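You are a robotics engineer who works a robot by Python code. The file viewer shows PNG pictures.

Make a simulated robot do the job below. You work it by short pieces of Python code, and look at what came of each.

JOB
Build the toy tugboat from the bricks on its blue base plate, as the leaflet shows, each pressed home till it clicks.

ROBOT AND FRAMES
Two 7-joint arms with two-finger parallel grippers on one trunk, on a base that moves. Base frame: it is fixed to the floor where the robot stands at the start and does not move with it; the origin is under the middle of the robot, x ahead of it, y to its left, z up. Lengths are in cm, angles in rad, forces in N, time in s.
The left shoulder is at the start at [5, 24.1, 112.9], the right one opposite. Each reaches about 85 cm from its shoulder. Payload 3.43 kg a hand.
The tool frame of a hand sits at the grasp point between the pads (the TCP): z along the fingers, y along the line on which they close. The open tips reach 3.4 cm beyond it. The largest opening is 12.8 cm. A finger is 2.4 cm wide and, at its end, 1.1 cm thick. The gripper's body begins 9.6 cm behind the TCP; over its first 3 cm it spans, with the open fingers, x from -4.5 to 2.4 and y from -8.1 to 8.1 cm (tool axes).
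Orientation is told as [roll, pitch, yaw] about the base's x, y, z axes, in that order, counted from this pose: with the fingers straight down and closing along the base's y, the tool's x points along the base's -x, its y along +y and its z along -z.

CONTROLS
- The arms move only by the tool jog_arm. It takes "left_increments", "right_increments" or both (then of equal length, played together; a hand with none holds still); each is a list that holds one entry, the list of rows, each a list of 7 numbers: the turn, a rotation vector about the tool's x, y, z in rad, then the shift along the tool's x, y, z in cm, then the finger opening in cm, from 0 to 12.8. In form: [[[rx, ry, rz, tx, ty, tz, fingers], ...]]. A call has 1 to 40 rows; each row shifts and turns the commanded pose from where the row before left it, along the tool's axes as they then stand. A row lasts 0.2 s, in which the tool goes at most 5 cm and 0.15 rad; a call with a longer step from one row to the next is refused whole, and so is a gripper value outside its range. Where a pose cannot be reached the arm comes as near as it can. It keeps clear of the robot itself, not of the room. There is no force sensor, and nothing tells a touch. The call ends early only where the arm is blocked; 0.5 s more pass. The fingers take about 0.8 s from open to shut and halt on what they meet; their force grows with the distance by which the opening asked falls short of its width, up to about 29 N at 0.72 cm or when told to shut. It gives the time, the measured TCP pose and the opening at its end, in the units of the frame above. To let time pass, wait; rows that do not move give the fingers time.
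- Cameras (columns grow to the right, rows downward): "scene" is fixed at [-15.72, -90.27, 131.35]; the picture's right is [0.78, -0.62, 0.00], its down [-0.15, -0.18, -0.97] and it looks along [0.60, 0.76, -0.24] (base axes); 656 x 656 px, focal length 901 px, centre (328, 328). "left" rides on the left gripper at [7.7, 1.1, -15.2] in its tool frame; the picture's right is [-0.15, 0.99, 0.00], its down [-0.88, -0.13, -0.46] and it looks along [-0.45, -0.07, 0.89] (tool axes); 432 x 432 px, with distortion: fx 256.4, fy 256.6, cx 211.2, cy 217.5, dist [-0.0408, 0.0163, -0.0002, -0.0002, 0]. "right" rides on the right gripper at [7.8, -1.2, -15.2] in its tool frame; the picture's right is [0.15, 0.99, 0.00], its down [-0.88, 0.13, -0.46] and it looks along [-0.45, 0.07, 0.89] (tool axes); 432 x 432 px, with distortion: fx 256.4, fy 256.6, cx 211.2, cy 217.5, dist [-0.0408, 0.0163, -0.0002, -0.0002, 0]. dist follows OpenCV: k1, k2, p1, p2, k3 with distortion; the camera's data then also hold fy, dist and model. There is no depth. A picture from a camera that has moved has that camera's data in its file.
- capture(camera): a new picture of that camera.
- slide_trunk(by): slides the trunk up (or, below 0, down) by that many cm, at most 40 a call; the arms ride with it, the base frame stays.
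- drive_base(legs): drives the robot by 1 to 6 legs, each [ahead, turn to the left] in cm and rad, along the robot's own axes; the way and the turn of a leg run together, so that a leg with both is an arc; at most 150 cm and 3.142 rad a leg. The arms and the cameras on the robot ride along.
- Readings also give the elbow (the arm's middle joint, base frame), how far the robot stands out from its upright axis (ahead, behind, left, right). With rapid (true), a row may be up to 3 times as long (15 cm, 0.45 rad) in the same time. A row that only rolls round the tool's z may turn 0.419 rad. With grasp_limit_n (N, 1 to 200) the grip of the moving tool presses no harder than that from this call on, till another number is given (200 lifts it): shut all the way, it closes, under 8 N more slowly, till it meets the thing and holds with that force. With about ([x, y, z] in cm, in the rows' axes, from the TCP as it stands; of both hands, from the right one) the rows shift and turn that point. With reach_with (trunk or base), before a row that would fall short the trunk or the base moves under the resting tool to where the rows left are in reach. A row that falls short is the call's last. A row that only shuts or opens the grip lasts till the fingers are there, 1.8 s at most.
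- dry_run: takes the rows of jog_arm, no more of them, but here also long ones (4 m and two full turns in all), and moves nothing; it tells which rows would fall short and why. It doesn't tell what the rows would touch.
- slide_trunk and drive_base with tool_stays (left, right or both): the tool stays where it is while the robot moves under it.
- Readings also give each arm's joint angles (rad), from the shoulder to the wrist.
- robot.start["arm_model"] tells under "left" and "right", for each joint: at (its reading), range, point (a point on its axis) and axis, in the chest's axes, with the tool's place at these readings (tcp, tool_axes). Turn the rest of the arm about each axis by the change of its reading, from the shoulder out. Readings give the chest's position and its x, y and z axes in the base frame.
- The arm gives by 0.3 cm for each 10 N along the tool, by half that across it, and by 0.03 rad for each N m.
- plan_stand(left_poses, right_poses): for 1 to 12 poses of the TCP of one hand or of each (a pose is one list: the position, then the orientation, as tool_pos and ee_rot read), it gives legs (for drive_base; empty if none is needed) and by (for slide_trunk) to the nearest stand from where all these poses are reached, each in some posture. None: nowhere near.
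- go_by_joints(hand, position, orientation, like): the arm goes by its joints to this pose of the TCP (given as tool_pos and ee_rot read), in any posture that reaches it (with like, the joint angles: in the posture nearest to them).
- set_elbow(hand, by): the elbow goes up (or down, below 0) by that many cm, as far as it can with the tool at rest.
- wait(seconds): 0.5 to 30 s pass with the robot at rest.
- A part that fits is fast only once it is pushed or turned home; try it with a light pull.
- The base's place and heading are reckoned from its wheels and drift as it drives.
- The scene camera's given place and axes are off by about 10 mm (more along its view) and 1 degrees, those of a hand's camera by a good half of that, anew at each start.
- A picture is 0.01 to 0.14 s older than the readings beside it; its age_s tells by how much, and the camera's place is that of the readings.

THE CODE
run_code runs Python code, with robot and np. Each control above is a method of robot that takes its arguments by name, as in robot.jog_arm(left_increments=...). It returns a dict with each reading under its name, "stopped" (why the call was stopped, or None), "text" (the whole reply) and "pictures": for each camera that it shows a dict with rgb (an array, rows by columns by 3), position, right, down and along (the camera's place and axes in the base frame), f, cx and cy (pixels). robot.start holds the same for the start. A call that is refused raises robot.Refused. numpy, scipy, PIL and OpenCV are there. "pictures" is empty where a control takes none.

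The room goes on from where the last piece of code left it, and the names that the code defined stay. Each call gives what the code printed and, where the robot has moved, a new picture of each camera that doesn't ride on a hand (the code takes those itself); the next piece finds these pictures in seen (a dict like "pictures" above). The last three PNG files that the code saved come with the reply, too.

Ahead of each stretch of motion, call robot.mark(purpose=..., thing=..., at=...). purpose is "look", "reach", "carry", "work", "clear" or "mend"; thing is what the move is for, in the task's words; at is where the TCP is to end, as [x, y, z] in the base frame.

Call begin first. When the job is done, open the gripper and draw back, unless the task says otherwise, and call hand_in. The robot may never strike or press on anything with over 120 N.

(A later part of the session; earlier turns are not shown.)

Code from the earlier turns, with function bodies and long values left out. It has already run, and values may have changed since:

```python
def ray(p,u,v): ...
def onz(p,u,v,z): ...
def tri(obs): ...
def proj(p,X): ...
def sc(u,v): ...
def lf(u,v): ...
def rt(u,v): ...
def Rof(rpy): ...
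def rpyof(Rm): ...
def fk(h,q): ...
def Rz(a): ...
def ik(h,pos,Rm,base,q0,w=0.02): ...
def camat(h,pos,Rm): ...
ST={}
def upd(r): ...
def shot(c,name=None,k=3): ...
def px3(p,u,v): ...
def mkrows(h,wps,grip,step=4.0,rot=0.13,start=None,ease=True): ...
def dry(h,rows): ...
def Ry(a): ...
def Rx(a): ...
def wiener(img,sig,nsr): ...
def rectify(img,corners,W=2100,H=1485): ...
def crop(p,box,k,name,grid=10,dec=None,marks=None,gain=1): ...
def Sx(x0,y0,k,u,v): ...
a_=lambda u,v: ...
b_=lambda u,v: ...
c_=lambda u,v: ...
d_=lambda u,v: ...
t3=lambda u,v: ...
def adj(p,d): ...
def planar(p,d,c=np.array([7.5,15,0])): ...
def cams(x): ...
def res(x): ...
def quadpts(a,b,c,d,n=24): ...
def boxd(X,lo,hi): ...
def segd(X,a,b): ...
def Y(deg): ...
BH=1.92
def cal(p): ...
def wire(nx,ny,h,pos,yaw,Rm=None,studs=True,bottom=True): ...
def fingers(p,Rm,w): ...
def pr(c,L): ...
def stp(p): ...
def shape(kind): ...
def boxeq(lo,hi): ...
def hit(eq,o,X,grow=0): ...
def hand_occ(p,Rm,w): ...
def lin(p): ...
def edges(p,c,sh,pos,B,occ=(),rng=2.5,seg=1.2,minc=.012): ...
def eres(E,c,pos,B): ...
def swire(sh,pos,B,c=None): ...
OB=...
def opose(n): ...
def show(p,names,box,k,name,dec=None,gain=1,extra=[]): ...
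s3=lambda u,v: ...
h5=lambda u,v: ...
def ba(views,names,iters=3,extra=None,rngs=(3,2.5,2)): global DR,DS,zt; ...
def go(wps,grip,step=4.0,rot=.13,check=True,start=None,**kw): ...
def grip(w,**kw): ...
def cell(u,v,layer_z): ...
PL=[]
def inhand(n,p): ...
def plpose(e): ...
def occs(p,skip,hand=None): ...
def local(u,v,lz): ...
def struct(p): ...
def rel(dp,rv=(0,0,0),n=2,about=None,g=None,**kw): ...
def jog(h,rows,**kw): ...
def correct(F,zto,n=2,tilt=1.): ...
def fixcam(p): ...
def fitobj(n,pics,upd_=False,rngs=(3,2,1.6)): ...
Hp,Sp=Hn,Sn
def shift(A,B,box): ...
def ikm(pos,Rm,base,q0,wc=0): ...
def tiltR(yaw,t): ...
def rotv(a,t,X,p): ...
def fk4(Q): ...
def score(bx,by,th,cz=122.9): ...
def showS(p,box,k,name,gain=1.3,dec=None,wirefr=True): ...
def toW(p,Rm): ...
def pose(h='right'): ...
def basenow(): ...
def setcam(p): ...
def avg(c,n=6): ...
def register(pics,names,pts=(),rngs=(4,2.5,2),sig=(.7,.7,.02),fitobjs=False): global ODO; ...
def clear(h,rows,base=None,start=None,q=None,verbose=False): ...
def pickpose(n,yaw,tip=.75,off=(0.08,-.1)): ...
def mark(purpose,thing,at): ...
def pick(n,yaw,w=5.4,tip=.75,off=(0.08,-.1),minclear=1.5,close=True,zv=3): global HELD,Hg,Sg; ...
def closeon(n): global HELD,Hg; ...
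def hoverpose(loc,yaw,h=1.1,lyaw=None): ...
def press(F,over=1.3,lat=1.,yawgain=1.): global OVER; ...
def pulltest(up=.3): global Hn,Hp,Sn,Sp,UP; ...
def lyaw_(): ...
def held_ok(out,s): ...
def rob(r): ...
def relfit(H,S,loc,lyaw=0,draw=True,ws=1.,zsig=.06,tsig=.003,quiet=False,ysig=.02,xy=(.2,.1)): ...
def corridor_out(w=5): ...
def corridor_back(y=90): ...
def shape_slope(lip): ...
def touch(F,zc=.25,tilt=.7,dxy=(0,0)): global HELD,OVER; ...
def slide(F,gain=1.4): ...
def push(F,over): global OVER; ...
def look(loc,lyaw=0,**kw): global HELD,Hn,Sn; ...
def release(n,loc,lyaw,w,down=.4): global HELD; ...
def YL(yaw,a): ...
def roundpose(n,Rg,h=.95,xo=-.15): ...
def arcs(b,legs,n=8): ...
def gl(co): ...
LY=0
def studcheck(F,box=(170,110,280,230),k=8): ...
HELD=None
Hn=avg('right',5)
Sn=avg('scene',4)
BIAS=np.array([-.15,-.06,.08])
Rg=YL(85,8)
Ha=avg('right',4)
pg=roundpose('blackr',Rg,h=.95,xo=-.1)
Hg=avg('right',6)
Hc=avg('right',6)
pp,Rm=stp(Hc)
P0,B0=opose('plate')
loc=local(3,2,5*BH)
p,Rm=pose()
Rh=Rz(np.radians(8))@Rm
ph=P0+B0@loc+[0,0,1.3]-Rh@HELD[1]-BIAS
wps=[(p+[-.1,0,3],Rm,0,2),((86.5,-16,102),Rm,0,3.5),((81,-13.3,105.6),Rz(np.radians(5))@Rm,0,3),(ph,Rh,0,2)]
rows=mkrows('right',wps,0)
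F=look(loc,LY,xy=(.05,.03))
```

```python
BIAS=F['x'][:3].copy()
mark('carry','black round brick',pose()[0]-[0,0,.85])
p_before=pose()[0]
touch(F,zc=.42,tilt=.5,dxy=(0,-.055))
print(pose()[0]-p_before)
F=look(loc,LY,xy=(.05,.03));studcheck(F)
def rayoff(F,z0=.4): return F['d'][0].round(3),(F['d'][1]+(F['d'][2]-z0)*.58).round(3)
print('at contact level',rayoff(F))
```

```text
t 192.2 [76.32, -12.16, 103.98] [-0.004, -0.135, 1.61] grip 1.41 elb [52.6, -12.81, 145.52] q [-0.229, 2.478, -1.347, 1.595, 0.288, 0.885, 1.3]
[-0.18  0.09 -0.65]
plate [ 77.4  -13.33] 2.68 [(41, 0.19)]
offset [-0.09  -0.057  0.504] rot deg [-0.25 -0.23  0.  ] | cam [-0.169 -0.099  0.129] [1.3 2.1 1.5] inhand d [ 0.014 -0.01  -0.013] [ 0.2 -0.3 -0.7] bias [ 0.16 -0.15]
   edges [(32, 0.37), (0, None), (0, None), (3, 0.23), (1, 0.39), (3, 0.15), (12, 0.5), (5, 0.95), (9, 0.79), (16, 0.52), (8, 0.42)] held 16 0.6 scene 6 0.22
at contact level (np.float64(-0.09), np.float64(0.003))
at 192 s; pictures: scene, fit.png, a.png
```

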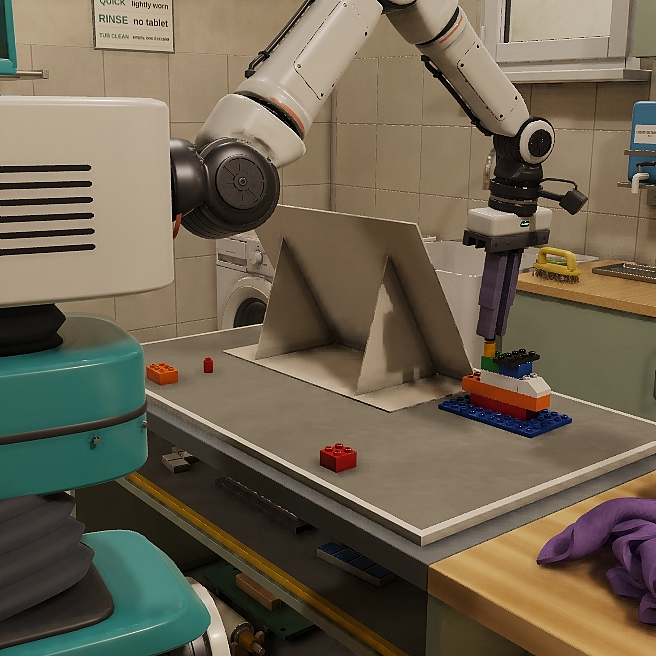

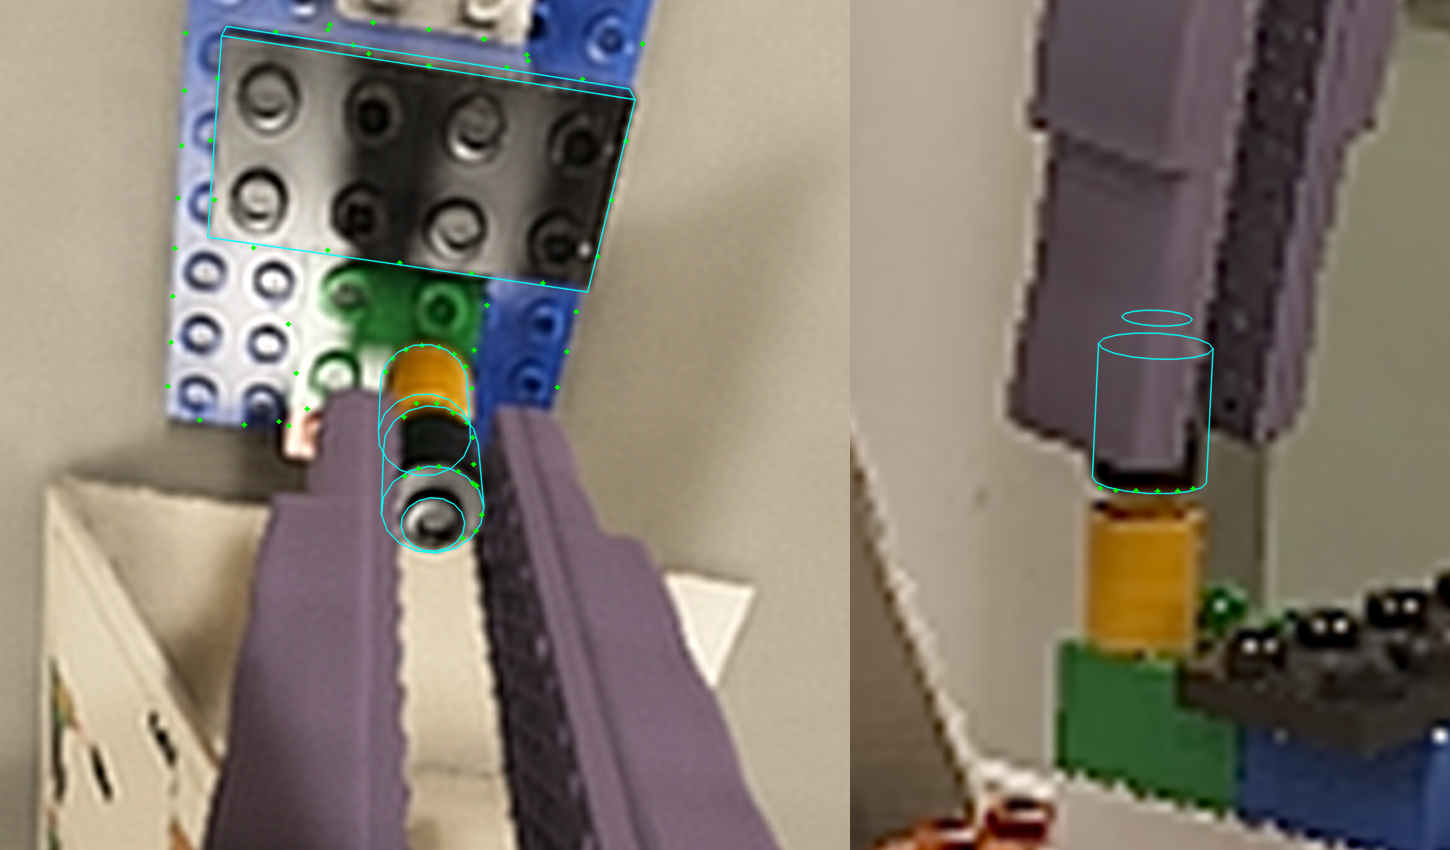

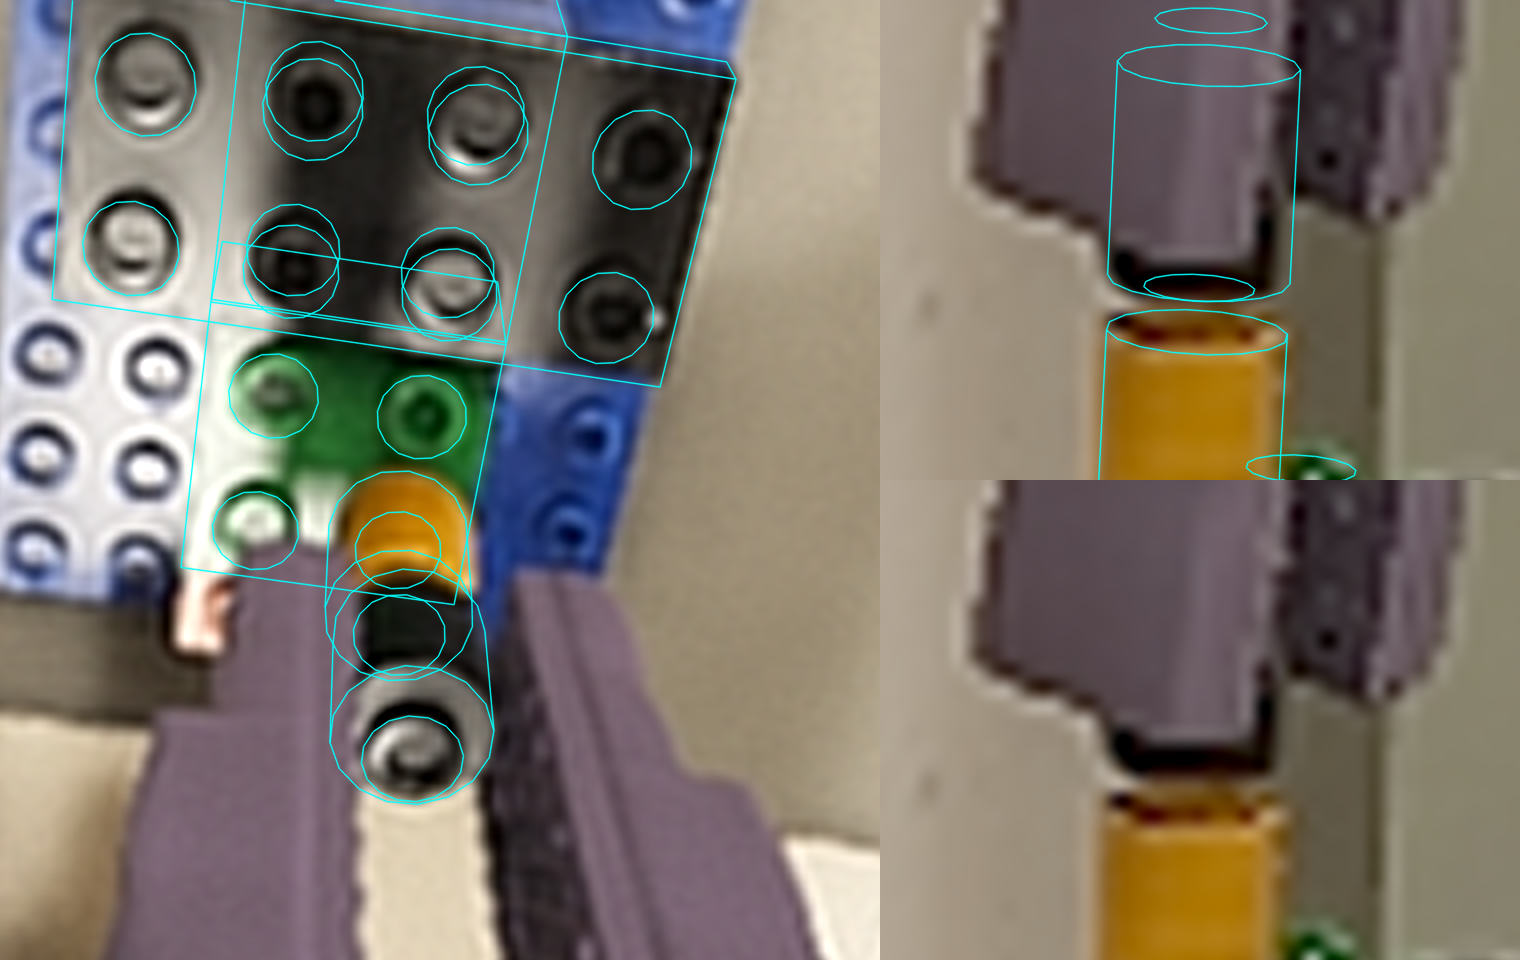

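```python
B0=opose('plate')[1];p,Rm=pose()
d=B0@np.array([.09,0,.02])
jog('right',[[0,0,0,*map(float,Rm.T@d),0]]);OVER=.1
print(pose()[0]-p)
F=look(loc,LY,xy=(.05,.03));studcheck(F);print('at contact level',rayoff(F))
```

```text
t 192.7 [76.33, -12.17, 103.82] [0.0, -0.134, 1.61] grip 1.41 elb [52.36, -12.52, 145.45] q [-0.23, 2.473, -1.347, 1.587, 0.288, 0.892, 1.302]
[ 0.01 -0.01 -0.16]
plate [ 77.4  -13.33] 2.69 [(41, 0.18)]
offset [ 0.003 -0.061  0.499] rot deg [-0.32 -0.01  0.  ] | cam [-0.146 -0.109  0.175] [0.6 1.3 1.9] inhand d [ 0.011 -0.007  0.009] [ 0.2 -0.1 -0.8] bias [ 0.07 -0.13]
   edges [(32, 0.22), (0, None), (0, None), (3, 0.16), (1, 0.42), (3, 0.17), (12, 0.49), (3, 0.47), (10, 0.82), (15, 0.47), (8, 0.23)] held 16 0.5 scene 6 0.15
at contact level (np.float64(0.003), np.float64(-0.004))
at 193 s; pictures: scene, fit.png, a.png
```

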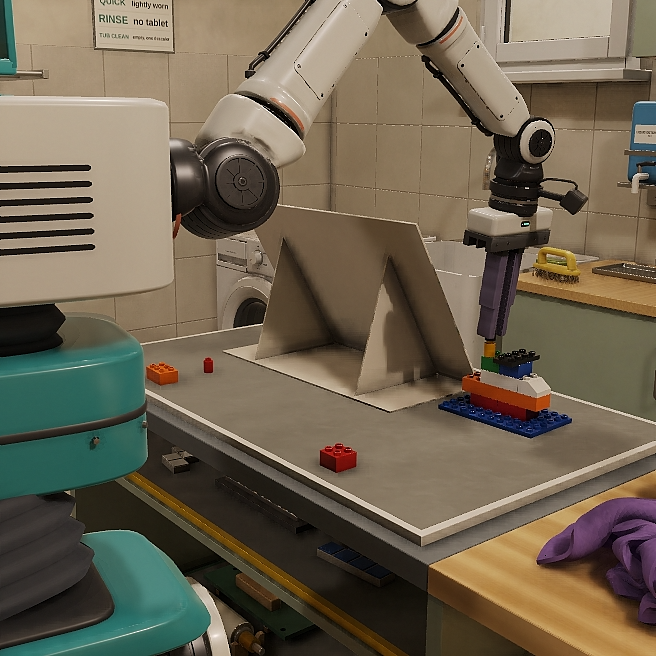

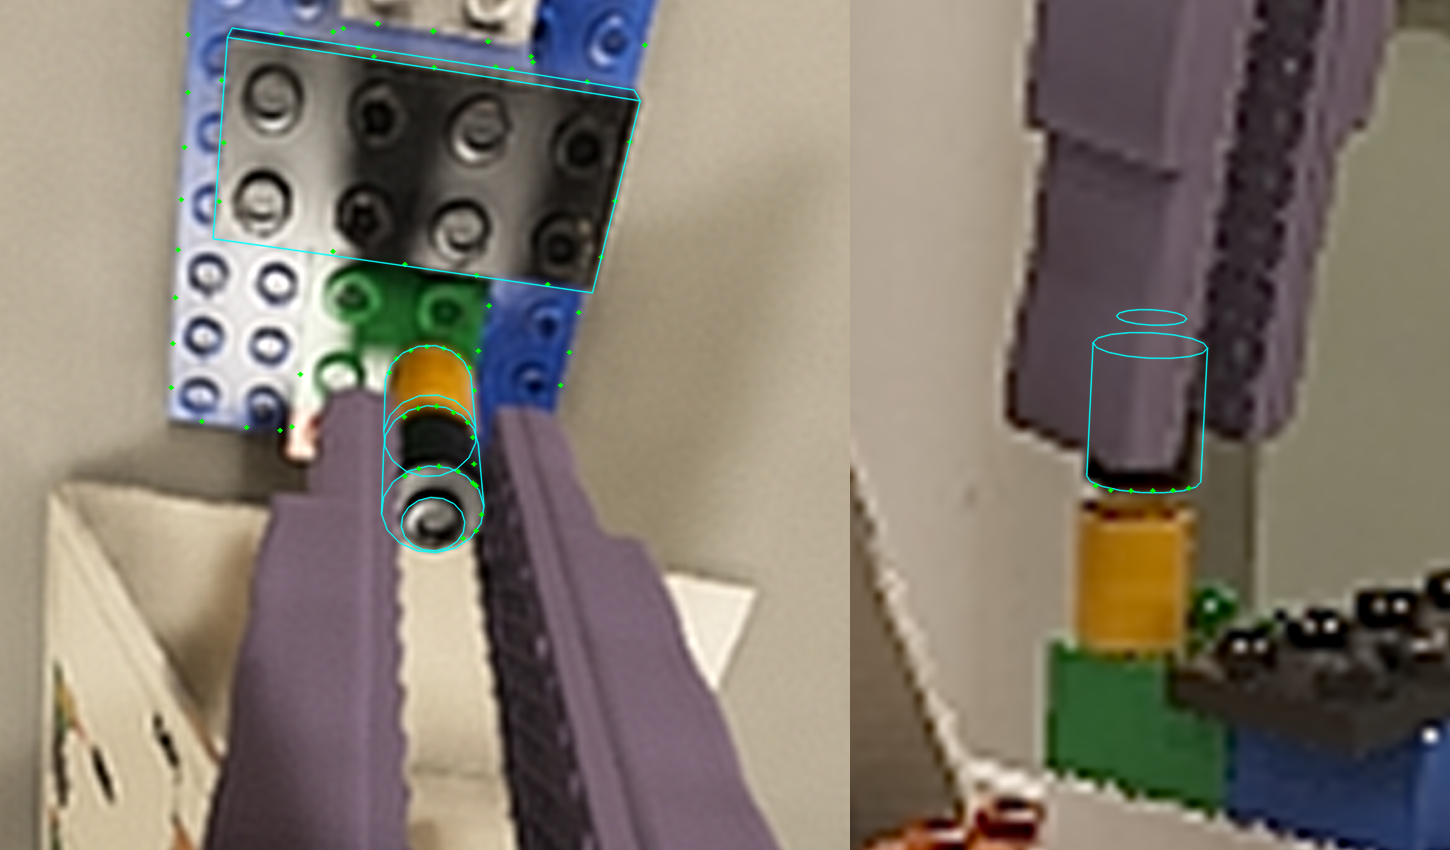

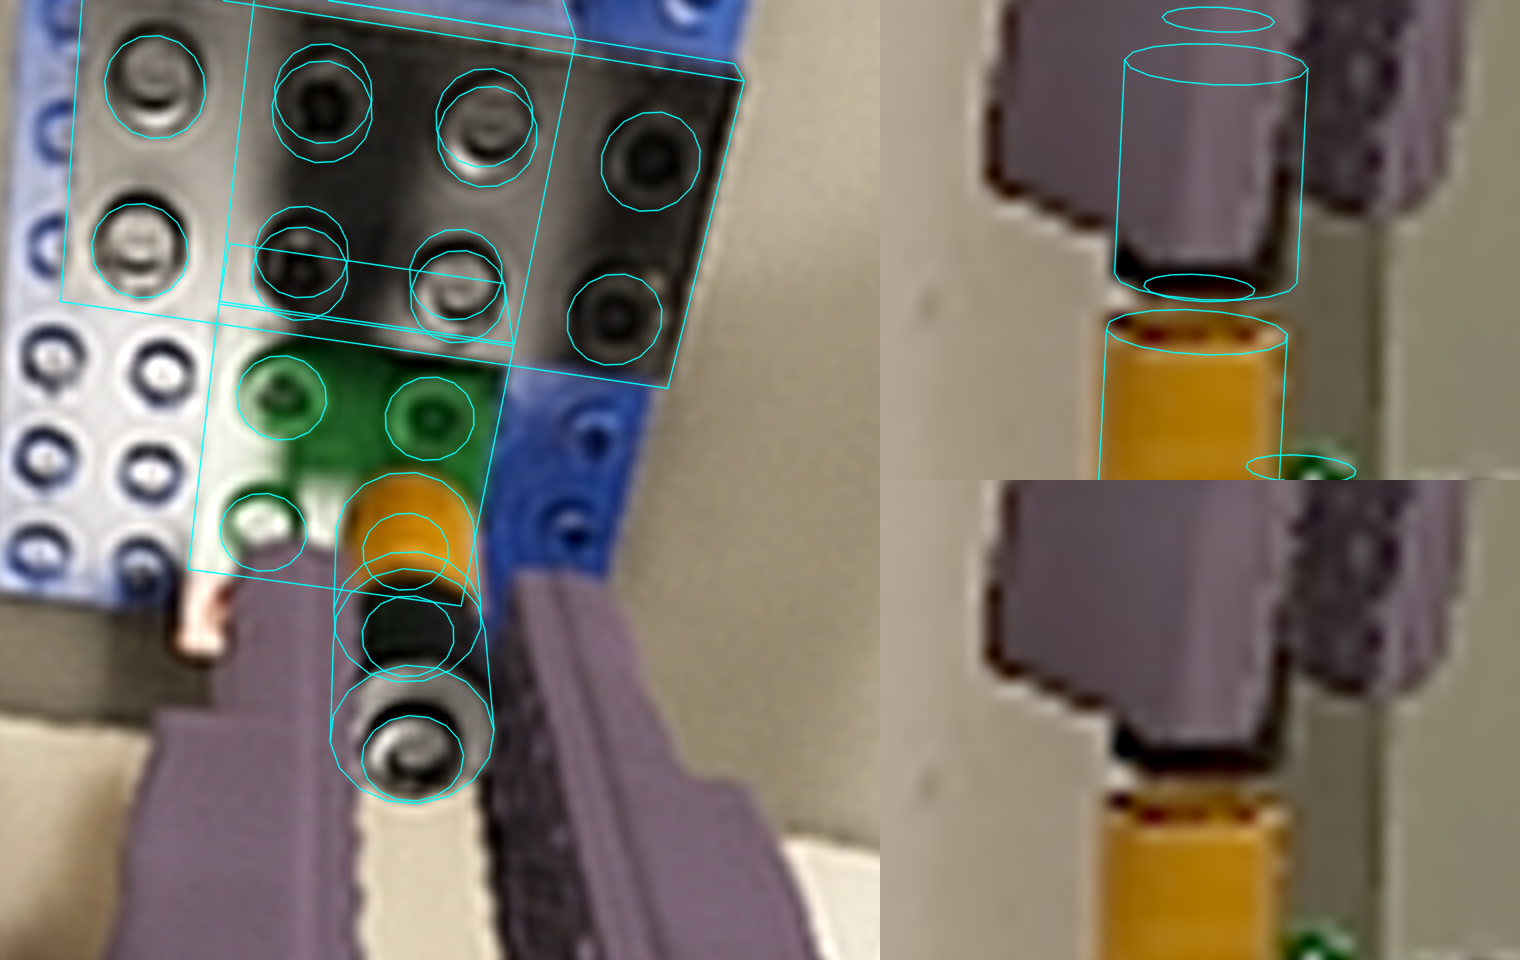

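```python
mark('work','black round brick',pose()[0]-[0,0,.4])
p,Rm=pose();d=B0@np.array([0,0.01,-.9])
jog('right',[[0,0,0,*map(float,Rm.T@d/3),0]]*3)
z0=F['d'][2]
F=look(loc,LY,xy=(.05,.03));studcheck(F)
OVER=.1+.9+F['d'][2]-z0;print(pose()[0]-p,OVER)
```

```text
t 193.6 [76.43, -12.18, 103.58] [-0.005, -0.136, 1.612] grip 1.41 elb [52.85, -12.64, 145.02] q [-0.244, 2.463, -1.346, 1.588, 0.307, 0.876, 1.286]
plate [ 77.44 -13.33] 2.51 [(42, 0.24)]
offset [-0.009 -0.01   0.084] rot deg [-0.18 -0.31  0.  ] | cam [-0.215 -0.017  0.113] [1.2 1.6 0.2] inhand d [-0.015 -0.006 -0.005] [ 0.3 -0.7 -1.3] bias [ 0.09 -0.25]
   edges [(32, 0.26), (0, None), (0, None), (3, 0.22), (1, 0.37), (3, 0.11), (12, 0.49), (3, 0.51), (9, 0.82), (14, 0.49), (7, 0.51)] held 15 0.48 scene 6 0.16
[ 0.1  -0.01 -0.24] 0.5845937601543199
at 194 s; pictures: scene, fit.png, a.png
```

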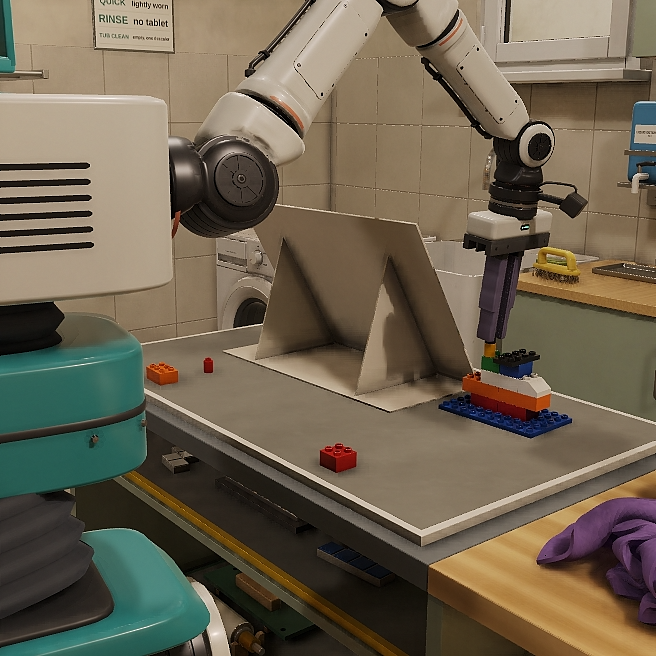

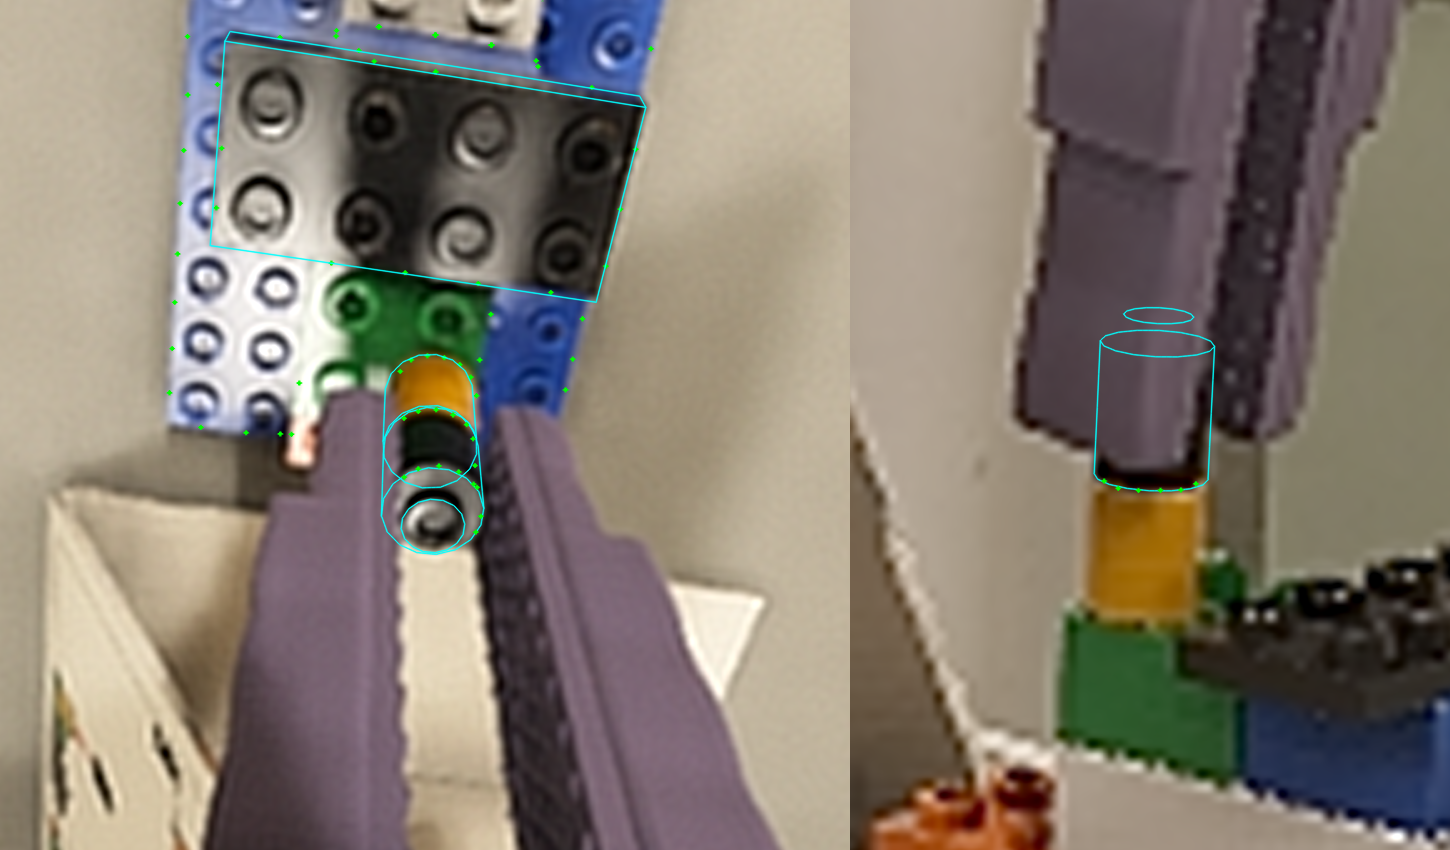

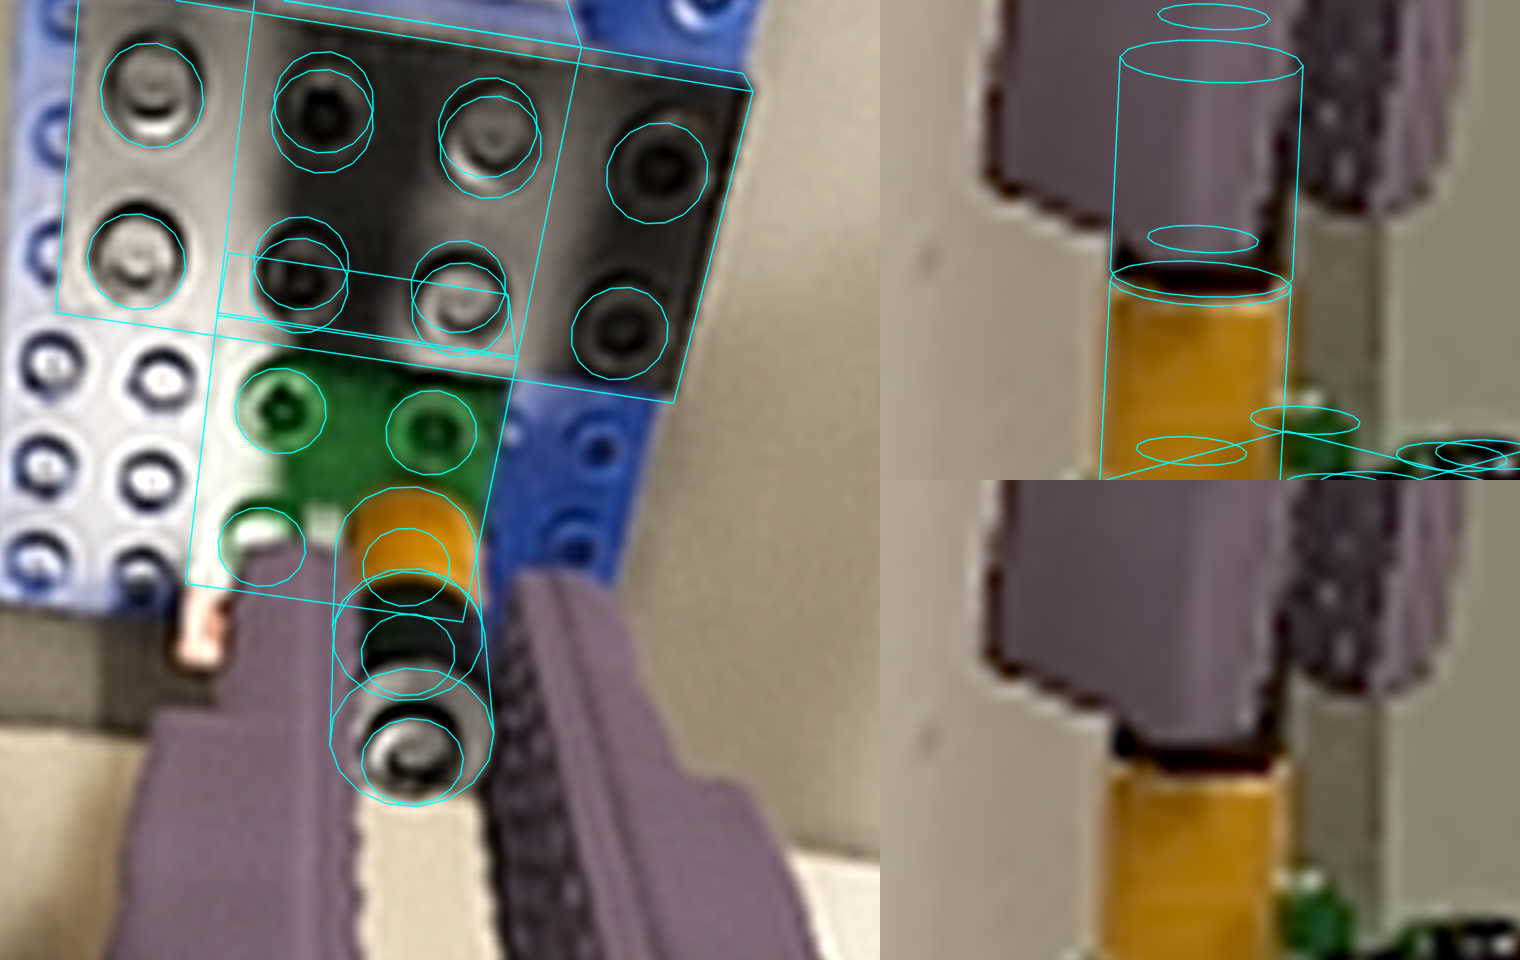

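```python
mark('work','black round brick',pose()[0]+[0,0,.2])
out,s=pulltest(.2)
print('green and amber in hand picture',shift(Hp,Hn,(195,152,232,182)),'black plate',shift(Hp,Hn,(180,115,255,152)))
cs=cal(Sn);u=proj(cs,opose('plate')[0]+opose('plate')[1]@local(3.5,2,3.3*BH))[0].round().astype(int)
print('green in scene',shift(Sp,Sn,(u[0]-16,u[1]-8,u[0]+25,u[1]+16)))
F=relfit(Hn,Sn,loc,LY,xy=(.05,.03),draw=False);studcheck(F)
```

```text
t 194.6 [76.38, -12.13, 103.73] [-0.002, -0.134, 1.611] grip 1.41 elb [52.73, -12.35, 145.36] q [-0.244, 2.471, -1.346, 1.59, 0.305, 0.885, 1.29]
hand rose 0.15 plate corners in scene px [(array([-1.88, -0.65], dtype=float32), 0.984), (array([-2.11, -0.4 ], dtype=float32), 0.924), (array([-0.11, -0.38], dtype=float32), 0.905)]
plate in hand picture (array([-0.27,  0.88], dtype=float32), 0.987)
green and amber in hand picture (array([-0.03,  0.  ], dtype=float32), 0.996) black plate (array([-0.16, -0.22], dtype=float32), 0.991)
green in scene (array([-1.21, -0.95], dtype=float32), 0.99)
offset [ 0.014 -0.112  0.296] rot deg [-0.4  -0.15  0.  ] | cam [-0.069 -0.219  0.116] [-1.   0.2  1.8] inhand d [-0.003 -0.003 -0.016] [ 0.1 -0.7 -0.4] bias [ 0.21 -0.29]
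   edges [(32, 0.39), (0, None), (0, None), (3, 0.22), (1, 0.44), (3, 0.18), (12, 0.46), (3, 0.32), (10, 0.7), (16, 0.43), (7, 0.4)] held 16 0.55 scene 6 0.36
at 195 s; pictures: scene, a.png
```

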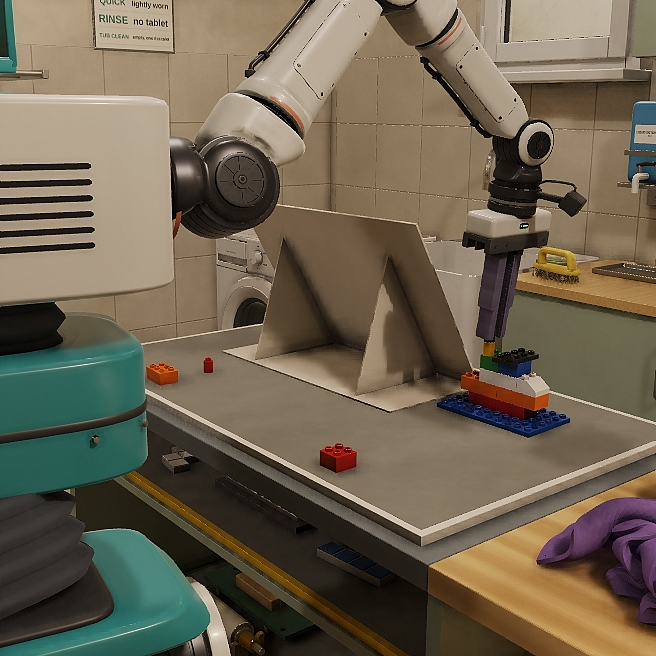

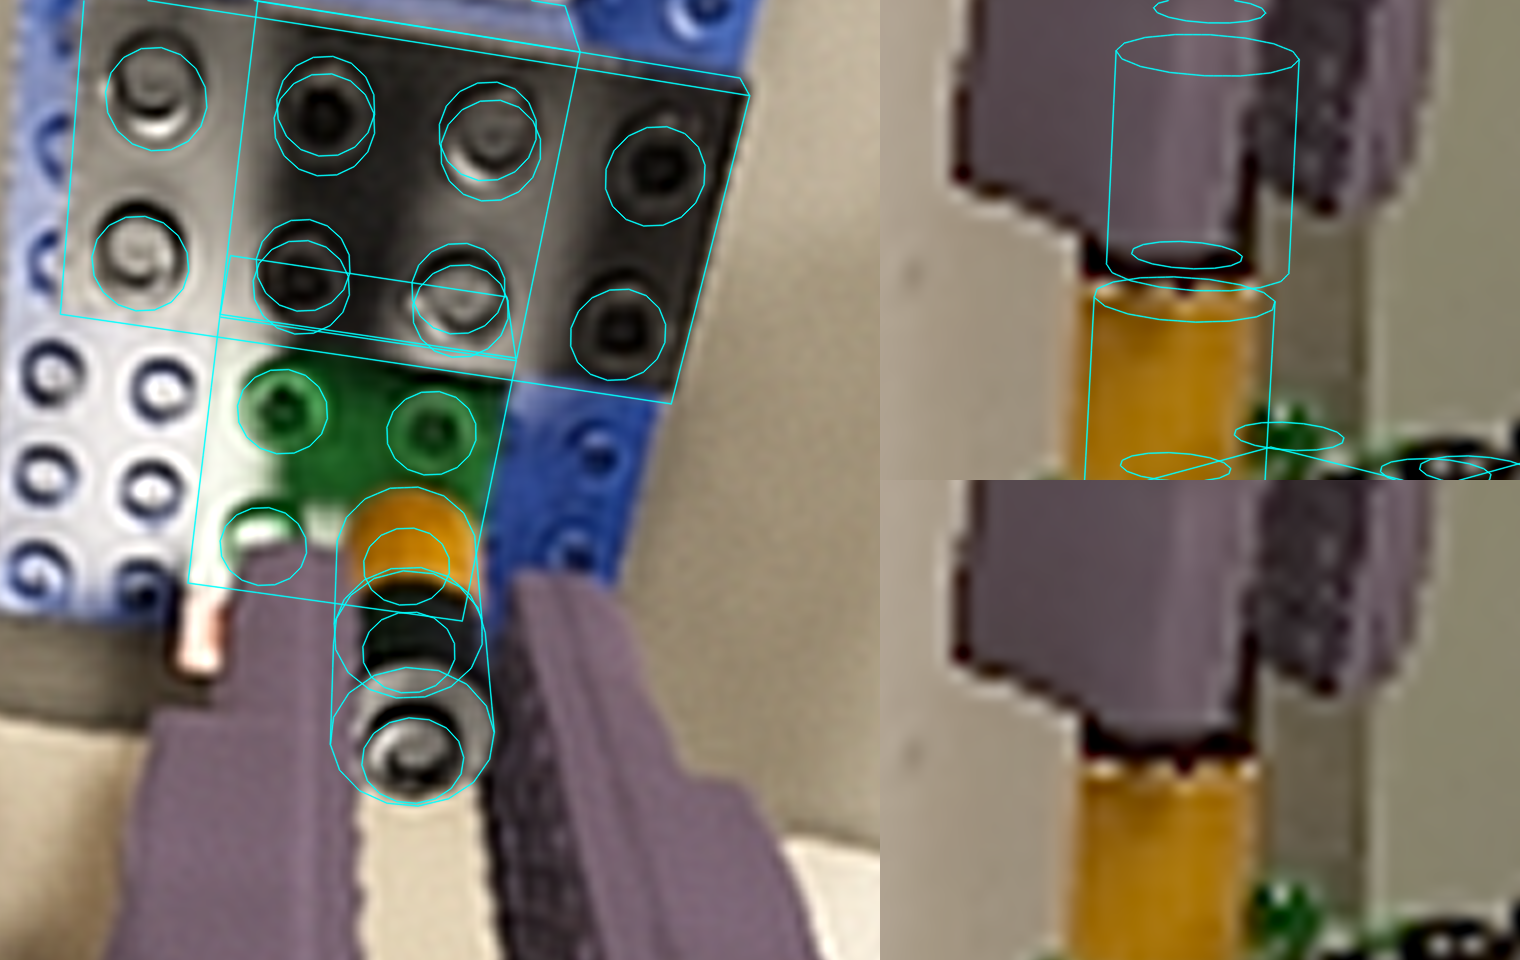

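```python
mark('work','black round brick',pose()[0]-[0,0,.2])
p,Rm=pose();dn=Rm.T@[0,0,-1.]
jog('right',[[0,0,0,*map(float,dn*.33),0]]*2+[[0,0,0,0,0,0,0]]+[[0,0,0,*map(float,-dn*.4),0]])
F=look(loc,LY,xy=(.05,.03),draw=False)
mark('clear','black round brick',pose()[0])
grip(3.4);PL.append((OB['blackr'][0],loc,0));HELD=None
Hn=avg('right',5);Sn=avg('scene',4);fitobj('plate',[Sn],True)
crop(Hn,(170,110,280,230),8,'a',dec=(1,.01));showS(Sn,(450,315,550,390),10,'b')
print(pose(),basenow())
```

```text
t 195.8 [76.4, -12.2, 103.46] [-0.003, -0.134, 1.611] grip 1.41 elb [52.74, -12.52, 145.41] q [-0.241, 2.468, -1.346, 1.593, 0.305, 0.876, 1.286]
plate [ 77.4  -13.32] 2.5 [(41, 0.18)]
offset [-0.007 -0.025  0.088] rot deg [-0.23 -0.19  0.  ] | cam [-0.198 -0.031  0.168] [1.2 1.5 1.3] inhand d [-0.01  -0.007 -0.018] [ 0.2 -0.7 -0.9] bias [ 0.1  -0.25]
   edges [(32, 0.3), (0, None), (0, None), (3, 0.21), (1, 0.33), (3, 0.12), (12, 0.42), (3, 0.36), (10, 0.93), (15, 0.55), (7, 0.61)] held 15 0.48 scene 6 0.3
t 196.3 [76.4, -12.21, 103.46] [-0.003, -0.134, 1.611] grip 3.45 elb [52.74, -12.52, 145.41] q [-0.243, 2.468, -1.346, 1.593, 0.305, 0.876, 1.286]
plate [ 77.39 -13.32] 2.5 [(41, 0.17)]
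(array([ 76.58, -11.49, 103.46]), array([[ 0.05, -1.  , -0.  ],
       [-0.99, -0.05,  0.13],
       [-0.13, -0.  , -0.99]])) (np.float64(6.726217537821337), np.float64(-13.201741969729099), np.float64(1.3598334929379219), np.float64(123.01999999999998))
at 196 s; pictures: scene, a.png, b.png
```

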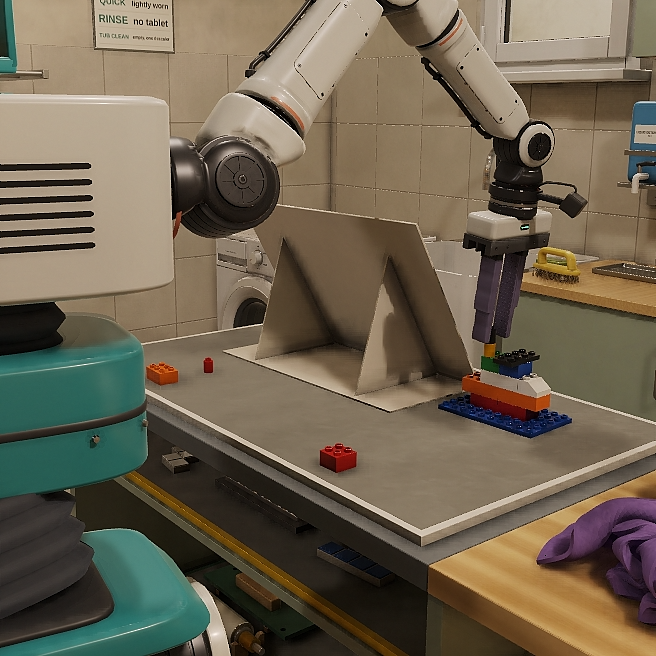

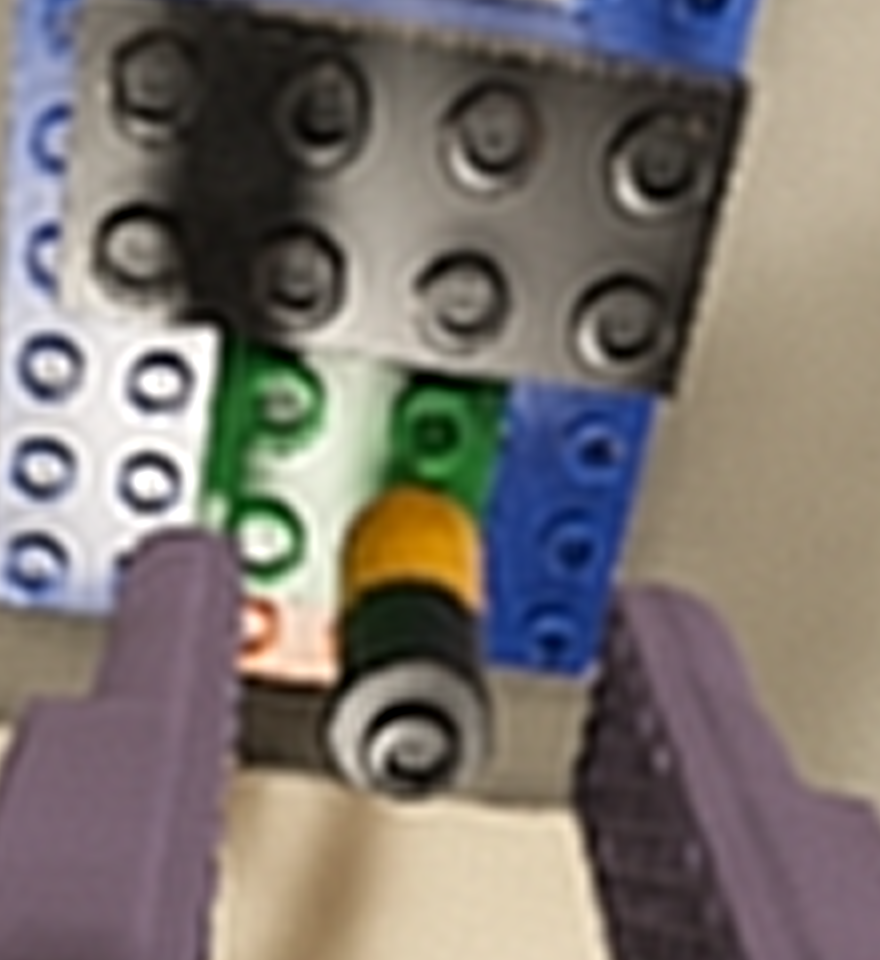

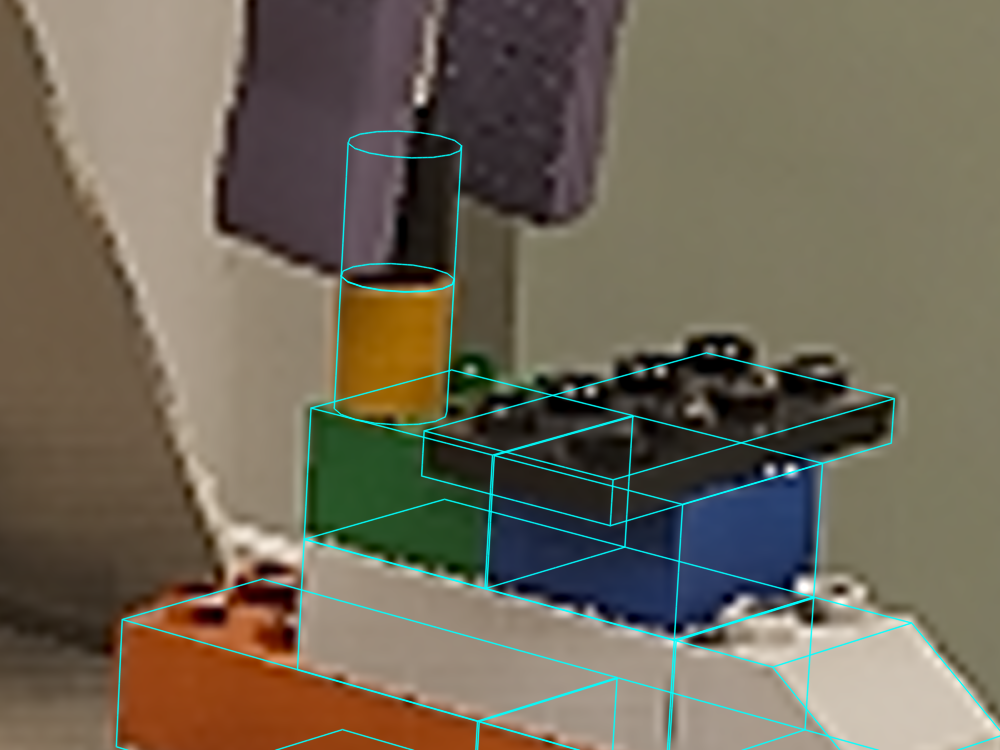

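```python
p,Rm=pose()
Rg=YL(135,8);pg=roundpose('redr',Rg);print(pg)
wps=[(p+[0,-.1,2.6],Rm,3.4,2),((71,-12.5,105.3),YL(98,6),3.6,3),((62.5,-9,101),YL(108,4),3.8,3.5),((58.3,1,99),YL(120,4),3.8),((57.3,15,98.5),YL(130,6),3.8),((56.6,26.5,98),Rg,3.8),(pg+[0.2,-.3,3.3],Rg,3.8,2.5)]
rows=mkrows('right',wps+[(pg,Rg,3.4,1.5)],3.8);print(len(rows),dry('right',rows));clear('right',rows,verbose=True)
```

```text
[56.48 30.11 93.3 ]
19 every row is in reach
[ 76.6 -11.6 105.9] [ 7.6  6.3 14.3 10.4 15.9 -0. ] [-0.23  2.51 -1.37  1.58  0.3   0.93  1.29] lim 2 0.05 elb [ 52. -12. 146.]
[ 75.4 -11.9 105.9] [ 7.9  6.6 14.2 10.  15.7 -0. ] [-0.08  2.52 -1.34  1.63  0.08  0.89  1.41] lim 2 0.05 elb [ 51. -15. 147.]
[ 71.7 -12.5 105.4] [ 8.4  6.8 13.9  9.  14.7 -0. ] [ 0.33  2.52 -1.3   1.8  -0.48  0.88  1.8 ] lim 2 0.05 elb [ 49. -25. 146.]
[ 68.6 -12.2 104.4] [ 8.5  5.7 12.7  8.  13.4 -0. ] [ 0.54  2.52 -1.29  1.93 -0.77  0.92  2.  ] lim 2 0.05 elb [ 48. -29. 144.]
[ 65.4 -10.9 102.7] [ 7.6  3.3 10.5  6.8 11.5 -0. ] [ 0.58  2.52 -1.29  2.07 -0.89  0.88  2.09] lim 2 0.05 elb [ 48. -30. 143.]
[ 62.8  -9.2 101.1] [ 7.5  1.9  8.7  6.3 10.  -0. ] [ 0.53  2.5  -1.25  2.17 -0.95  0.8   2.16] lim 2 0.06 elb [ 49. -29. 144.]
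[ 60.8  -6.6 100.2] [ 8.   2.8  6.7  5.9  9.  -0. ] [ 0.47  2.46 -1.17  2.23 -1.    0.76  2.23] lim 2 0.1 elb [ 50. -27. 144.]
[59.2 -2.7 99.4] [ 8.4  3.   5.3  6.1  8.4 -0. ] [ 0.37  2.39 -1.02  2.25 -1.05  0.74  2.34] lim 2 0.17 elb [ 52. -25. 143.]
[58.3  1.4 99. ] [ 6.9  4.   3.7  6.7  8.6 -0. ] [ 0.26  2.31 -0.84  2.22 -1.09  0.77  2.42] lim 2 0.26 elb [ 54. -22. 142.]
[57.9  5.2 98.8] [ 6.4  4.3  1.5  6.9  8.6 -0. ] [ 0.15  2.23 -0.67  2.16 -1.11  0.81  2.47] lim 2 0.34 elb [ 56. -20. 141.]
[57.6  9.2 98.7] [ 8.2  4.5  1.1  6.9  8.5 -0. ] [-0.    2.16 -0.46  2.07 -1.11  0.86  2.49] lim 2 0.41 elb [ 57. -17. 139.]
[57.4 13.3 98.6] [10.4  4.6  0.8  6.9  8.3 -0. ] [-0.21  2.13 -0.24  1.97 -1.09  0.89  2.47] lim 2 0.44 elb [ 58. -14. 138.]
[57.1 17.3 98.4] [10.6  4.9  0.6  6.9  8.2 -0. ] [-0.42  2.16 -0.03  1.86 -1.03  0.89  2.43] lim 2 0.4 elb [ 58. -10. 138.]
[56.8 21.7 98.3] [10.4  5.1  0.4  6.9  8.1 -0. ] [-0.62  2.23  0.14  1.72 -0.94  0.89  2.37] lim 2 0.34 elb [ 58.  -6. 137.]
[56.6 25.5 98.1] [ 8.2  5.3  0.3  6.8  7.8 -0. ] [-0.77  2.29  0.26  1.58 -0.86  0.91  2.3 ] lim 2 0.28 elb [ 57.  -3. 137.]
[56.6 28.5 97.5] [ 7.2  5.5  0.6  6.6  7.4 -0. ] [-0.89  2.34  0.34  1.45 -0.81  0.93  2.25] lim 2 0.22 elb [ 56.   0. 136.]
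[56.7 29.9 96.3] [ 6.8  6.   1.   6.4  6.9 -0. ] [-0.96  2.37  0.38  1.39 -0.78  0.92  2.23] lim 1 0.19 elb [ 56.   2. 135.]
[56.6 30.  95. ] [ 6.6  5.9  1.7  6.3  6.5 -0. ] [-1.    2.38  0.38  1.37 -0.78  0.9   2.22] lim 1 0.15 elb [ 56.   2. 134.]
[56.5 30.1 93.3] [ 6.5  5.6  2.6  6.3  6.3 -0. ] [-1.04  2.39  0.39  1.36 -0.78  0.86  2.22] lim 1 0.11 elb [ 56.   3. 133.]
clear fingers,body,cam,wrist,forearm,-ikerr [ 6.39  1.88  0.32  5.93  6.31 -0.  ] at [ 9  5 14  6 18  2] q_end [-1.04  2.39  0.39  1.36 -0.78  0.86  2.22] elb [ 55.96   2.73 133.05]
at 196 s; pictures: scene
```

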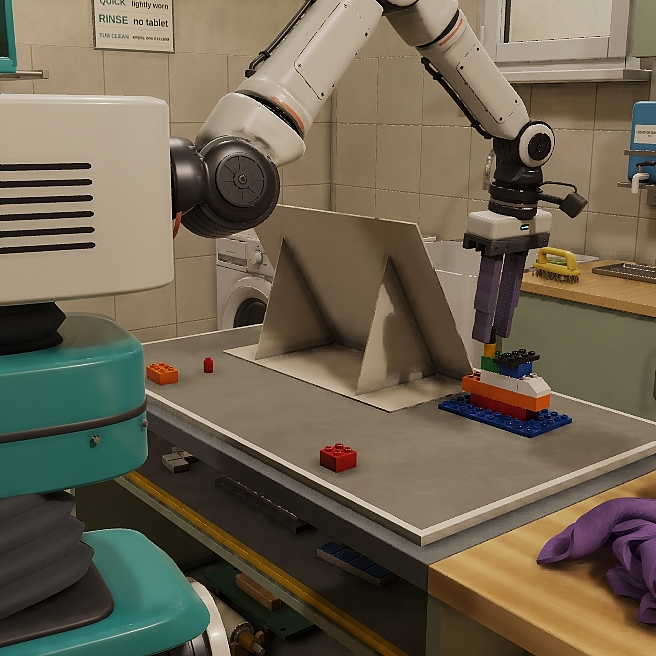

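```python
Rg=YL(116,8);pg=roundpose('redr',Rg);print(pg)
wps=[(p+[0,-.1,2.6],Rm,3.4,2),((71.5,-13,105),YL(95,7),3.6,3),((63,-11.5,99.8),YL(100,6),3.8,3.5),((57.8,-2,97.2),YL(106,5),3.8),((56.3,13,96.8),YL(112,6),3.8),(pg+[0,-.4,3.3],Rg,3.8,3.5)]
rows=mkrows('right',wps+[(pg,Rg,3.4,1.5)],3.8);print(len(rows),dry('right',rows));q5=clear('right',rows,verbose=True)
```

```text
[56.3  30.01 93.3 ]
20 every row is in reach
[ 76.6 -11.6 105.8] [ 7.6  6.3 14.2 10.4 15.9 -0. ] [-0.23  2.51 -1.37  1.58  0.3   0.93  1.29] lim 2 0.05 elb [ 52. -12. 146.]
[ 75.5 -12.  105.9] [ 8.1  6.7 14.3 10.3 15.9 -0. ] [-0.1   2.52 -1.35  1.63  0.13  0.89  1.39] lim 2 0.05 elb [ 51. -15. 147.]
[ 72.  -13.  105.1] [ 9.   7.4 14.5  9.6 15.1 -0. ] [ 0.31  2.52 -1.33  1.79 -0.42  0.86  1.78] lim 2 0.05 elb [ 49. -24. 146.]
[ 69.  -12.9 103.9] [ 9.5  6.9 13.8  8.8 13.8 -0. ] [ 0.53  2.52 -1.34  1.92 -0.73  0.89  2.  ] lim 2 0.05 elb [ 48. -29. 144.]
[ 66.  -12.4 101.8] [ 9.6  5.7 12.8  8.3 12.3 -0. ] [ 0.63  2.52 -1.37  2.05 -0.89  0.86  2.14] lim 2 0.05 elb [ 48. -31. 143.]
[ 63.3 -11.6 100. ] [ 9.9  5.1 12.1  8.4 11.3 -0. ] [ 0.61  2.52 -1.38  2.16 -0.96  0.77  2.2 ] lim 2 0.05 elb [ 48. -31. 143.]
[61.  -9.7 98.8] [10.1  4.  10.7  8.2 10.3 -0. ] [ 0.55  2.49 -1.34  2.24 -1.02  0.69  2.3 ] lim 2 0.07 elb [ 49. -29. 143.]
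[59.  -5.9 97.7] [10.4  4.9  8.3  7.4  8.9 -0. ] [ 0.43  2.43 -1.2   2.29 -1.1   0.64  2.48] lim 2 0.14 elb [ 51. -26. 143.]
[57.8 -2.  97.2] [ 8.3  5.5  7.1  7.4  8.5 -0. ] [ 0.31  2.35 -1.02  2.3  -1.16  0.64  2.64] lim 2 0.22 elb [ 53. -23. 143.]
[57.2  1.8 97. ] [ 7.1  5.9  6.4  7.9  8.8 -0. ] [ 0.22  2.28 -0.85  2.26 -1.19  0.68  2.74] lim 4 0.25 elb [ 55. -21. 142.]
[56.7  5.8 96.9] [ 6.7  6.3  5.4  8.2  9.  -0. ] [ 0.1   2.2  -0.66  2.2  -1.21  0.73  2.82] lim 7 0.18 elb [ 57. -19. 140.]
[56.4  9.8 96.9] [ 8.3  6.5  4.8  8.4  9.1 -0. ] [-0.06  2.14 -0.44  2.12 -1.22  0.79  2.87] lim 7 0.13 elb [ 58. -16. 139.]
[56.3 13.5 96.8] [11.   6.5  4.6  8.3  9.  -0. ] [-0.26  2.12 -0.22  2.02 -1.19  0.82  2.87] lim 7 0.14 elb [ 59. -13. 138.]
[56.3 17.7 96.8] [12.2  6.4  4.4  8.2  8.8 -0. ] [-0.47  2.17 -0.01  1.9  -1.11  0.82  2.84] lim 7 0.17 elb [ 59.  -9. 138.]
[56.3 22.1 96.7] [ 9.8  6.3  4.1  8.   8.6 -0. ] [-0.66  2.23  0.16  1.75 -1.02  0.83  2.78] lim 7 0.22 elb [ 58.  -5. 137.]
[56.3 26.1 96.7] [ 7.9  6.2  3.9  7.8  8.4 -0. ] [-0.8   2.3   0.28  1.61 -0.94  0.85  2.72] lim 2 0.27 elb [ 57.  -2. 136.]
[56.3 28.8 96.7] [ 6.9  6.2  3.8  7.7  8.3 -0. ] [-0.89  2.35  0.35  1.5  -0.89  0.87  2.67] lim 2 0.22 elb [ 56.   0. 135.]
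[56.3 29.7 96.5] [ 6.8  6.2  3.7  7.6  8.1 -0. ] [-0.93  2.36  0.37  1.46 -0.87  0.88  2.65] lim 2 0.21 elb [ 56.   1. 135.]
[56.3 29.9 95.2] [ 6.5  6.2  4.4  7.5  7.7 -0. ] [-0.96  2.37  0.38  1.45 -0.87  0.85  2.64] lim 1 0.19 elb [ 56.   1. 134.]
[56.3 30.  93.3] [ 6.1  5.6  5.3  7.4  7.4 -0. ] [-1.02  2.37  0.39  1.43 -0.87  0.82  2.64] lim 1 0.13 elb [ 56.   2. 133.]
clear fingers,body,cam,wrist,forearm,-ikerr [ 6.13  4.02  3.71  7.39  7.39 -0.  ] at [19  6 17 19 19  2] q_end [-1.02  2.37  0.39  1.43 -0.87  0.82  2.64] elb [ 56.17   2.14 133.43]
at 196 s; pictures: scene
```

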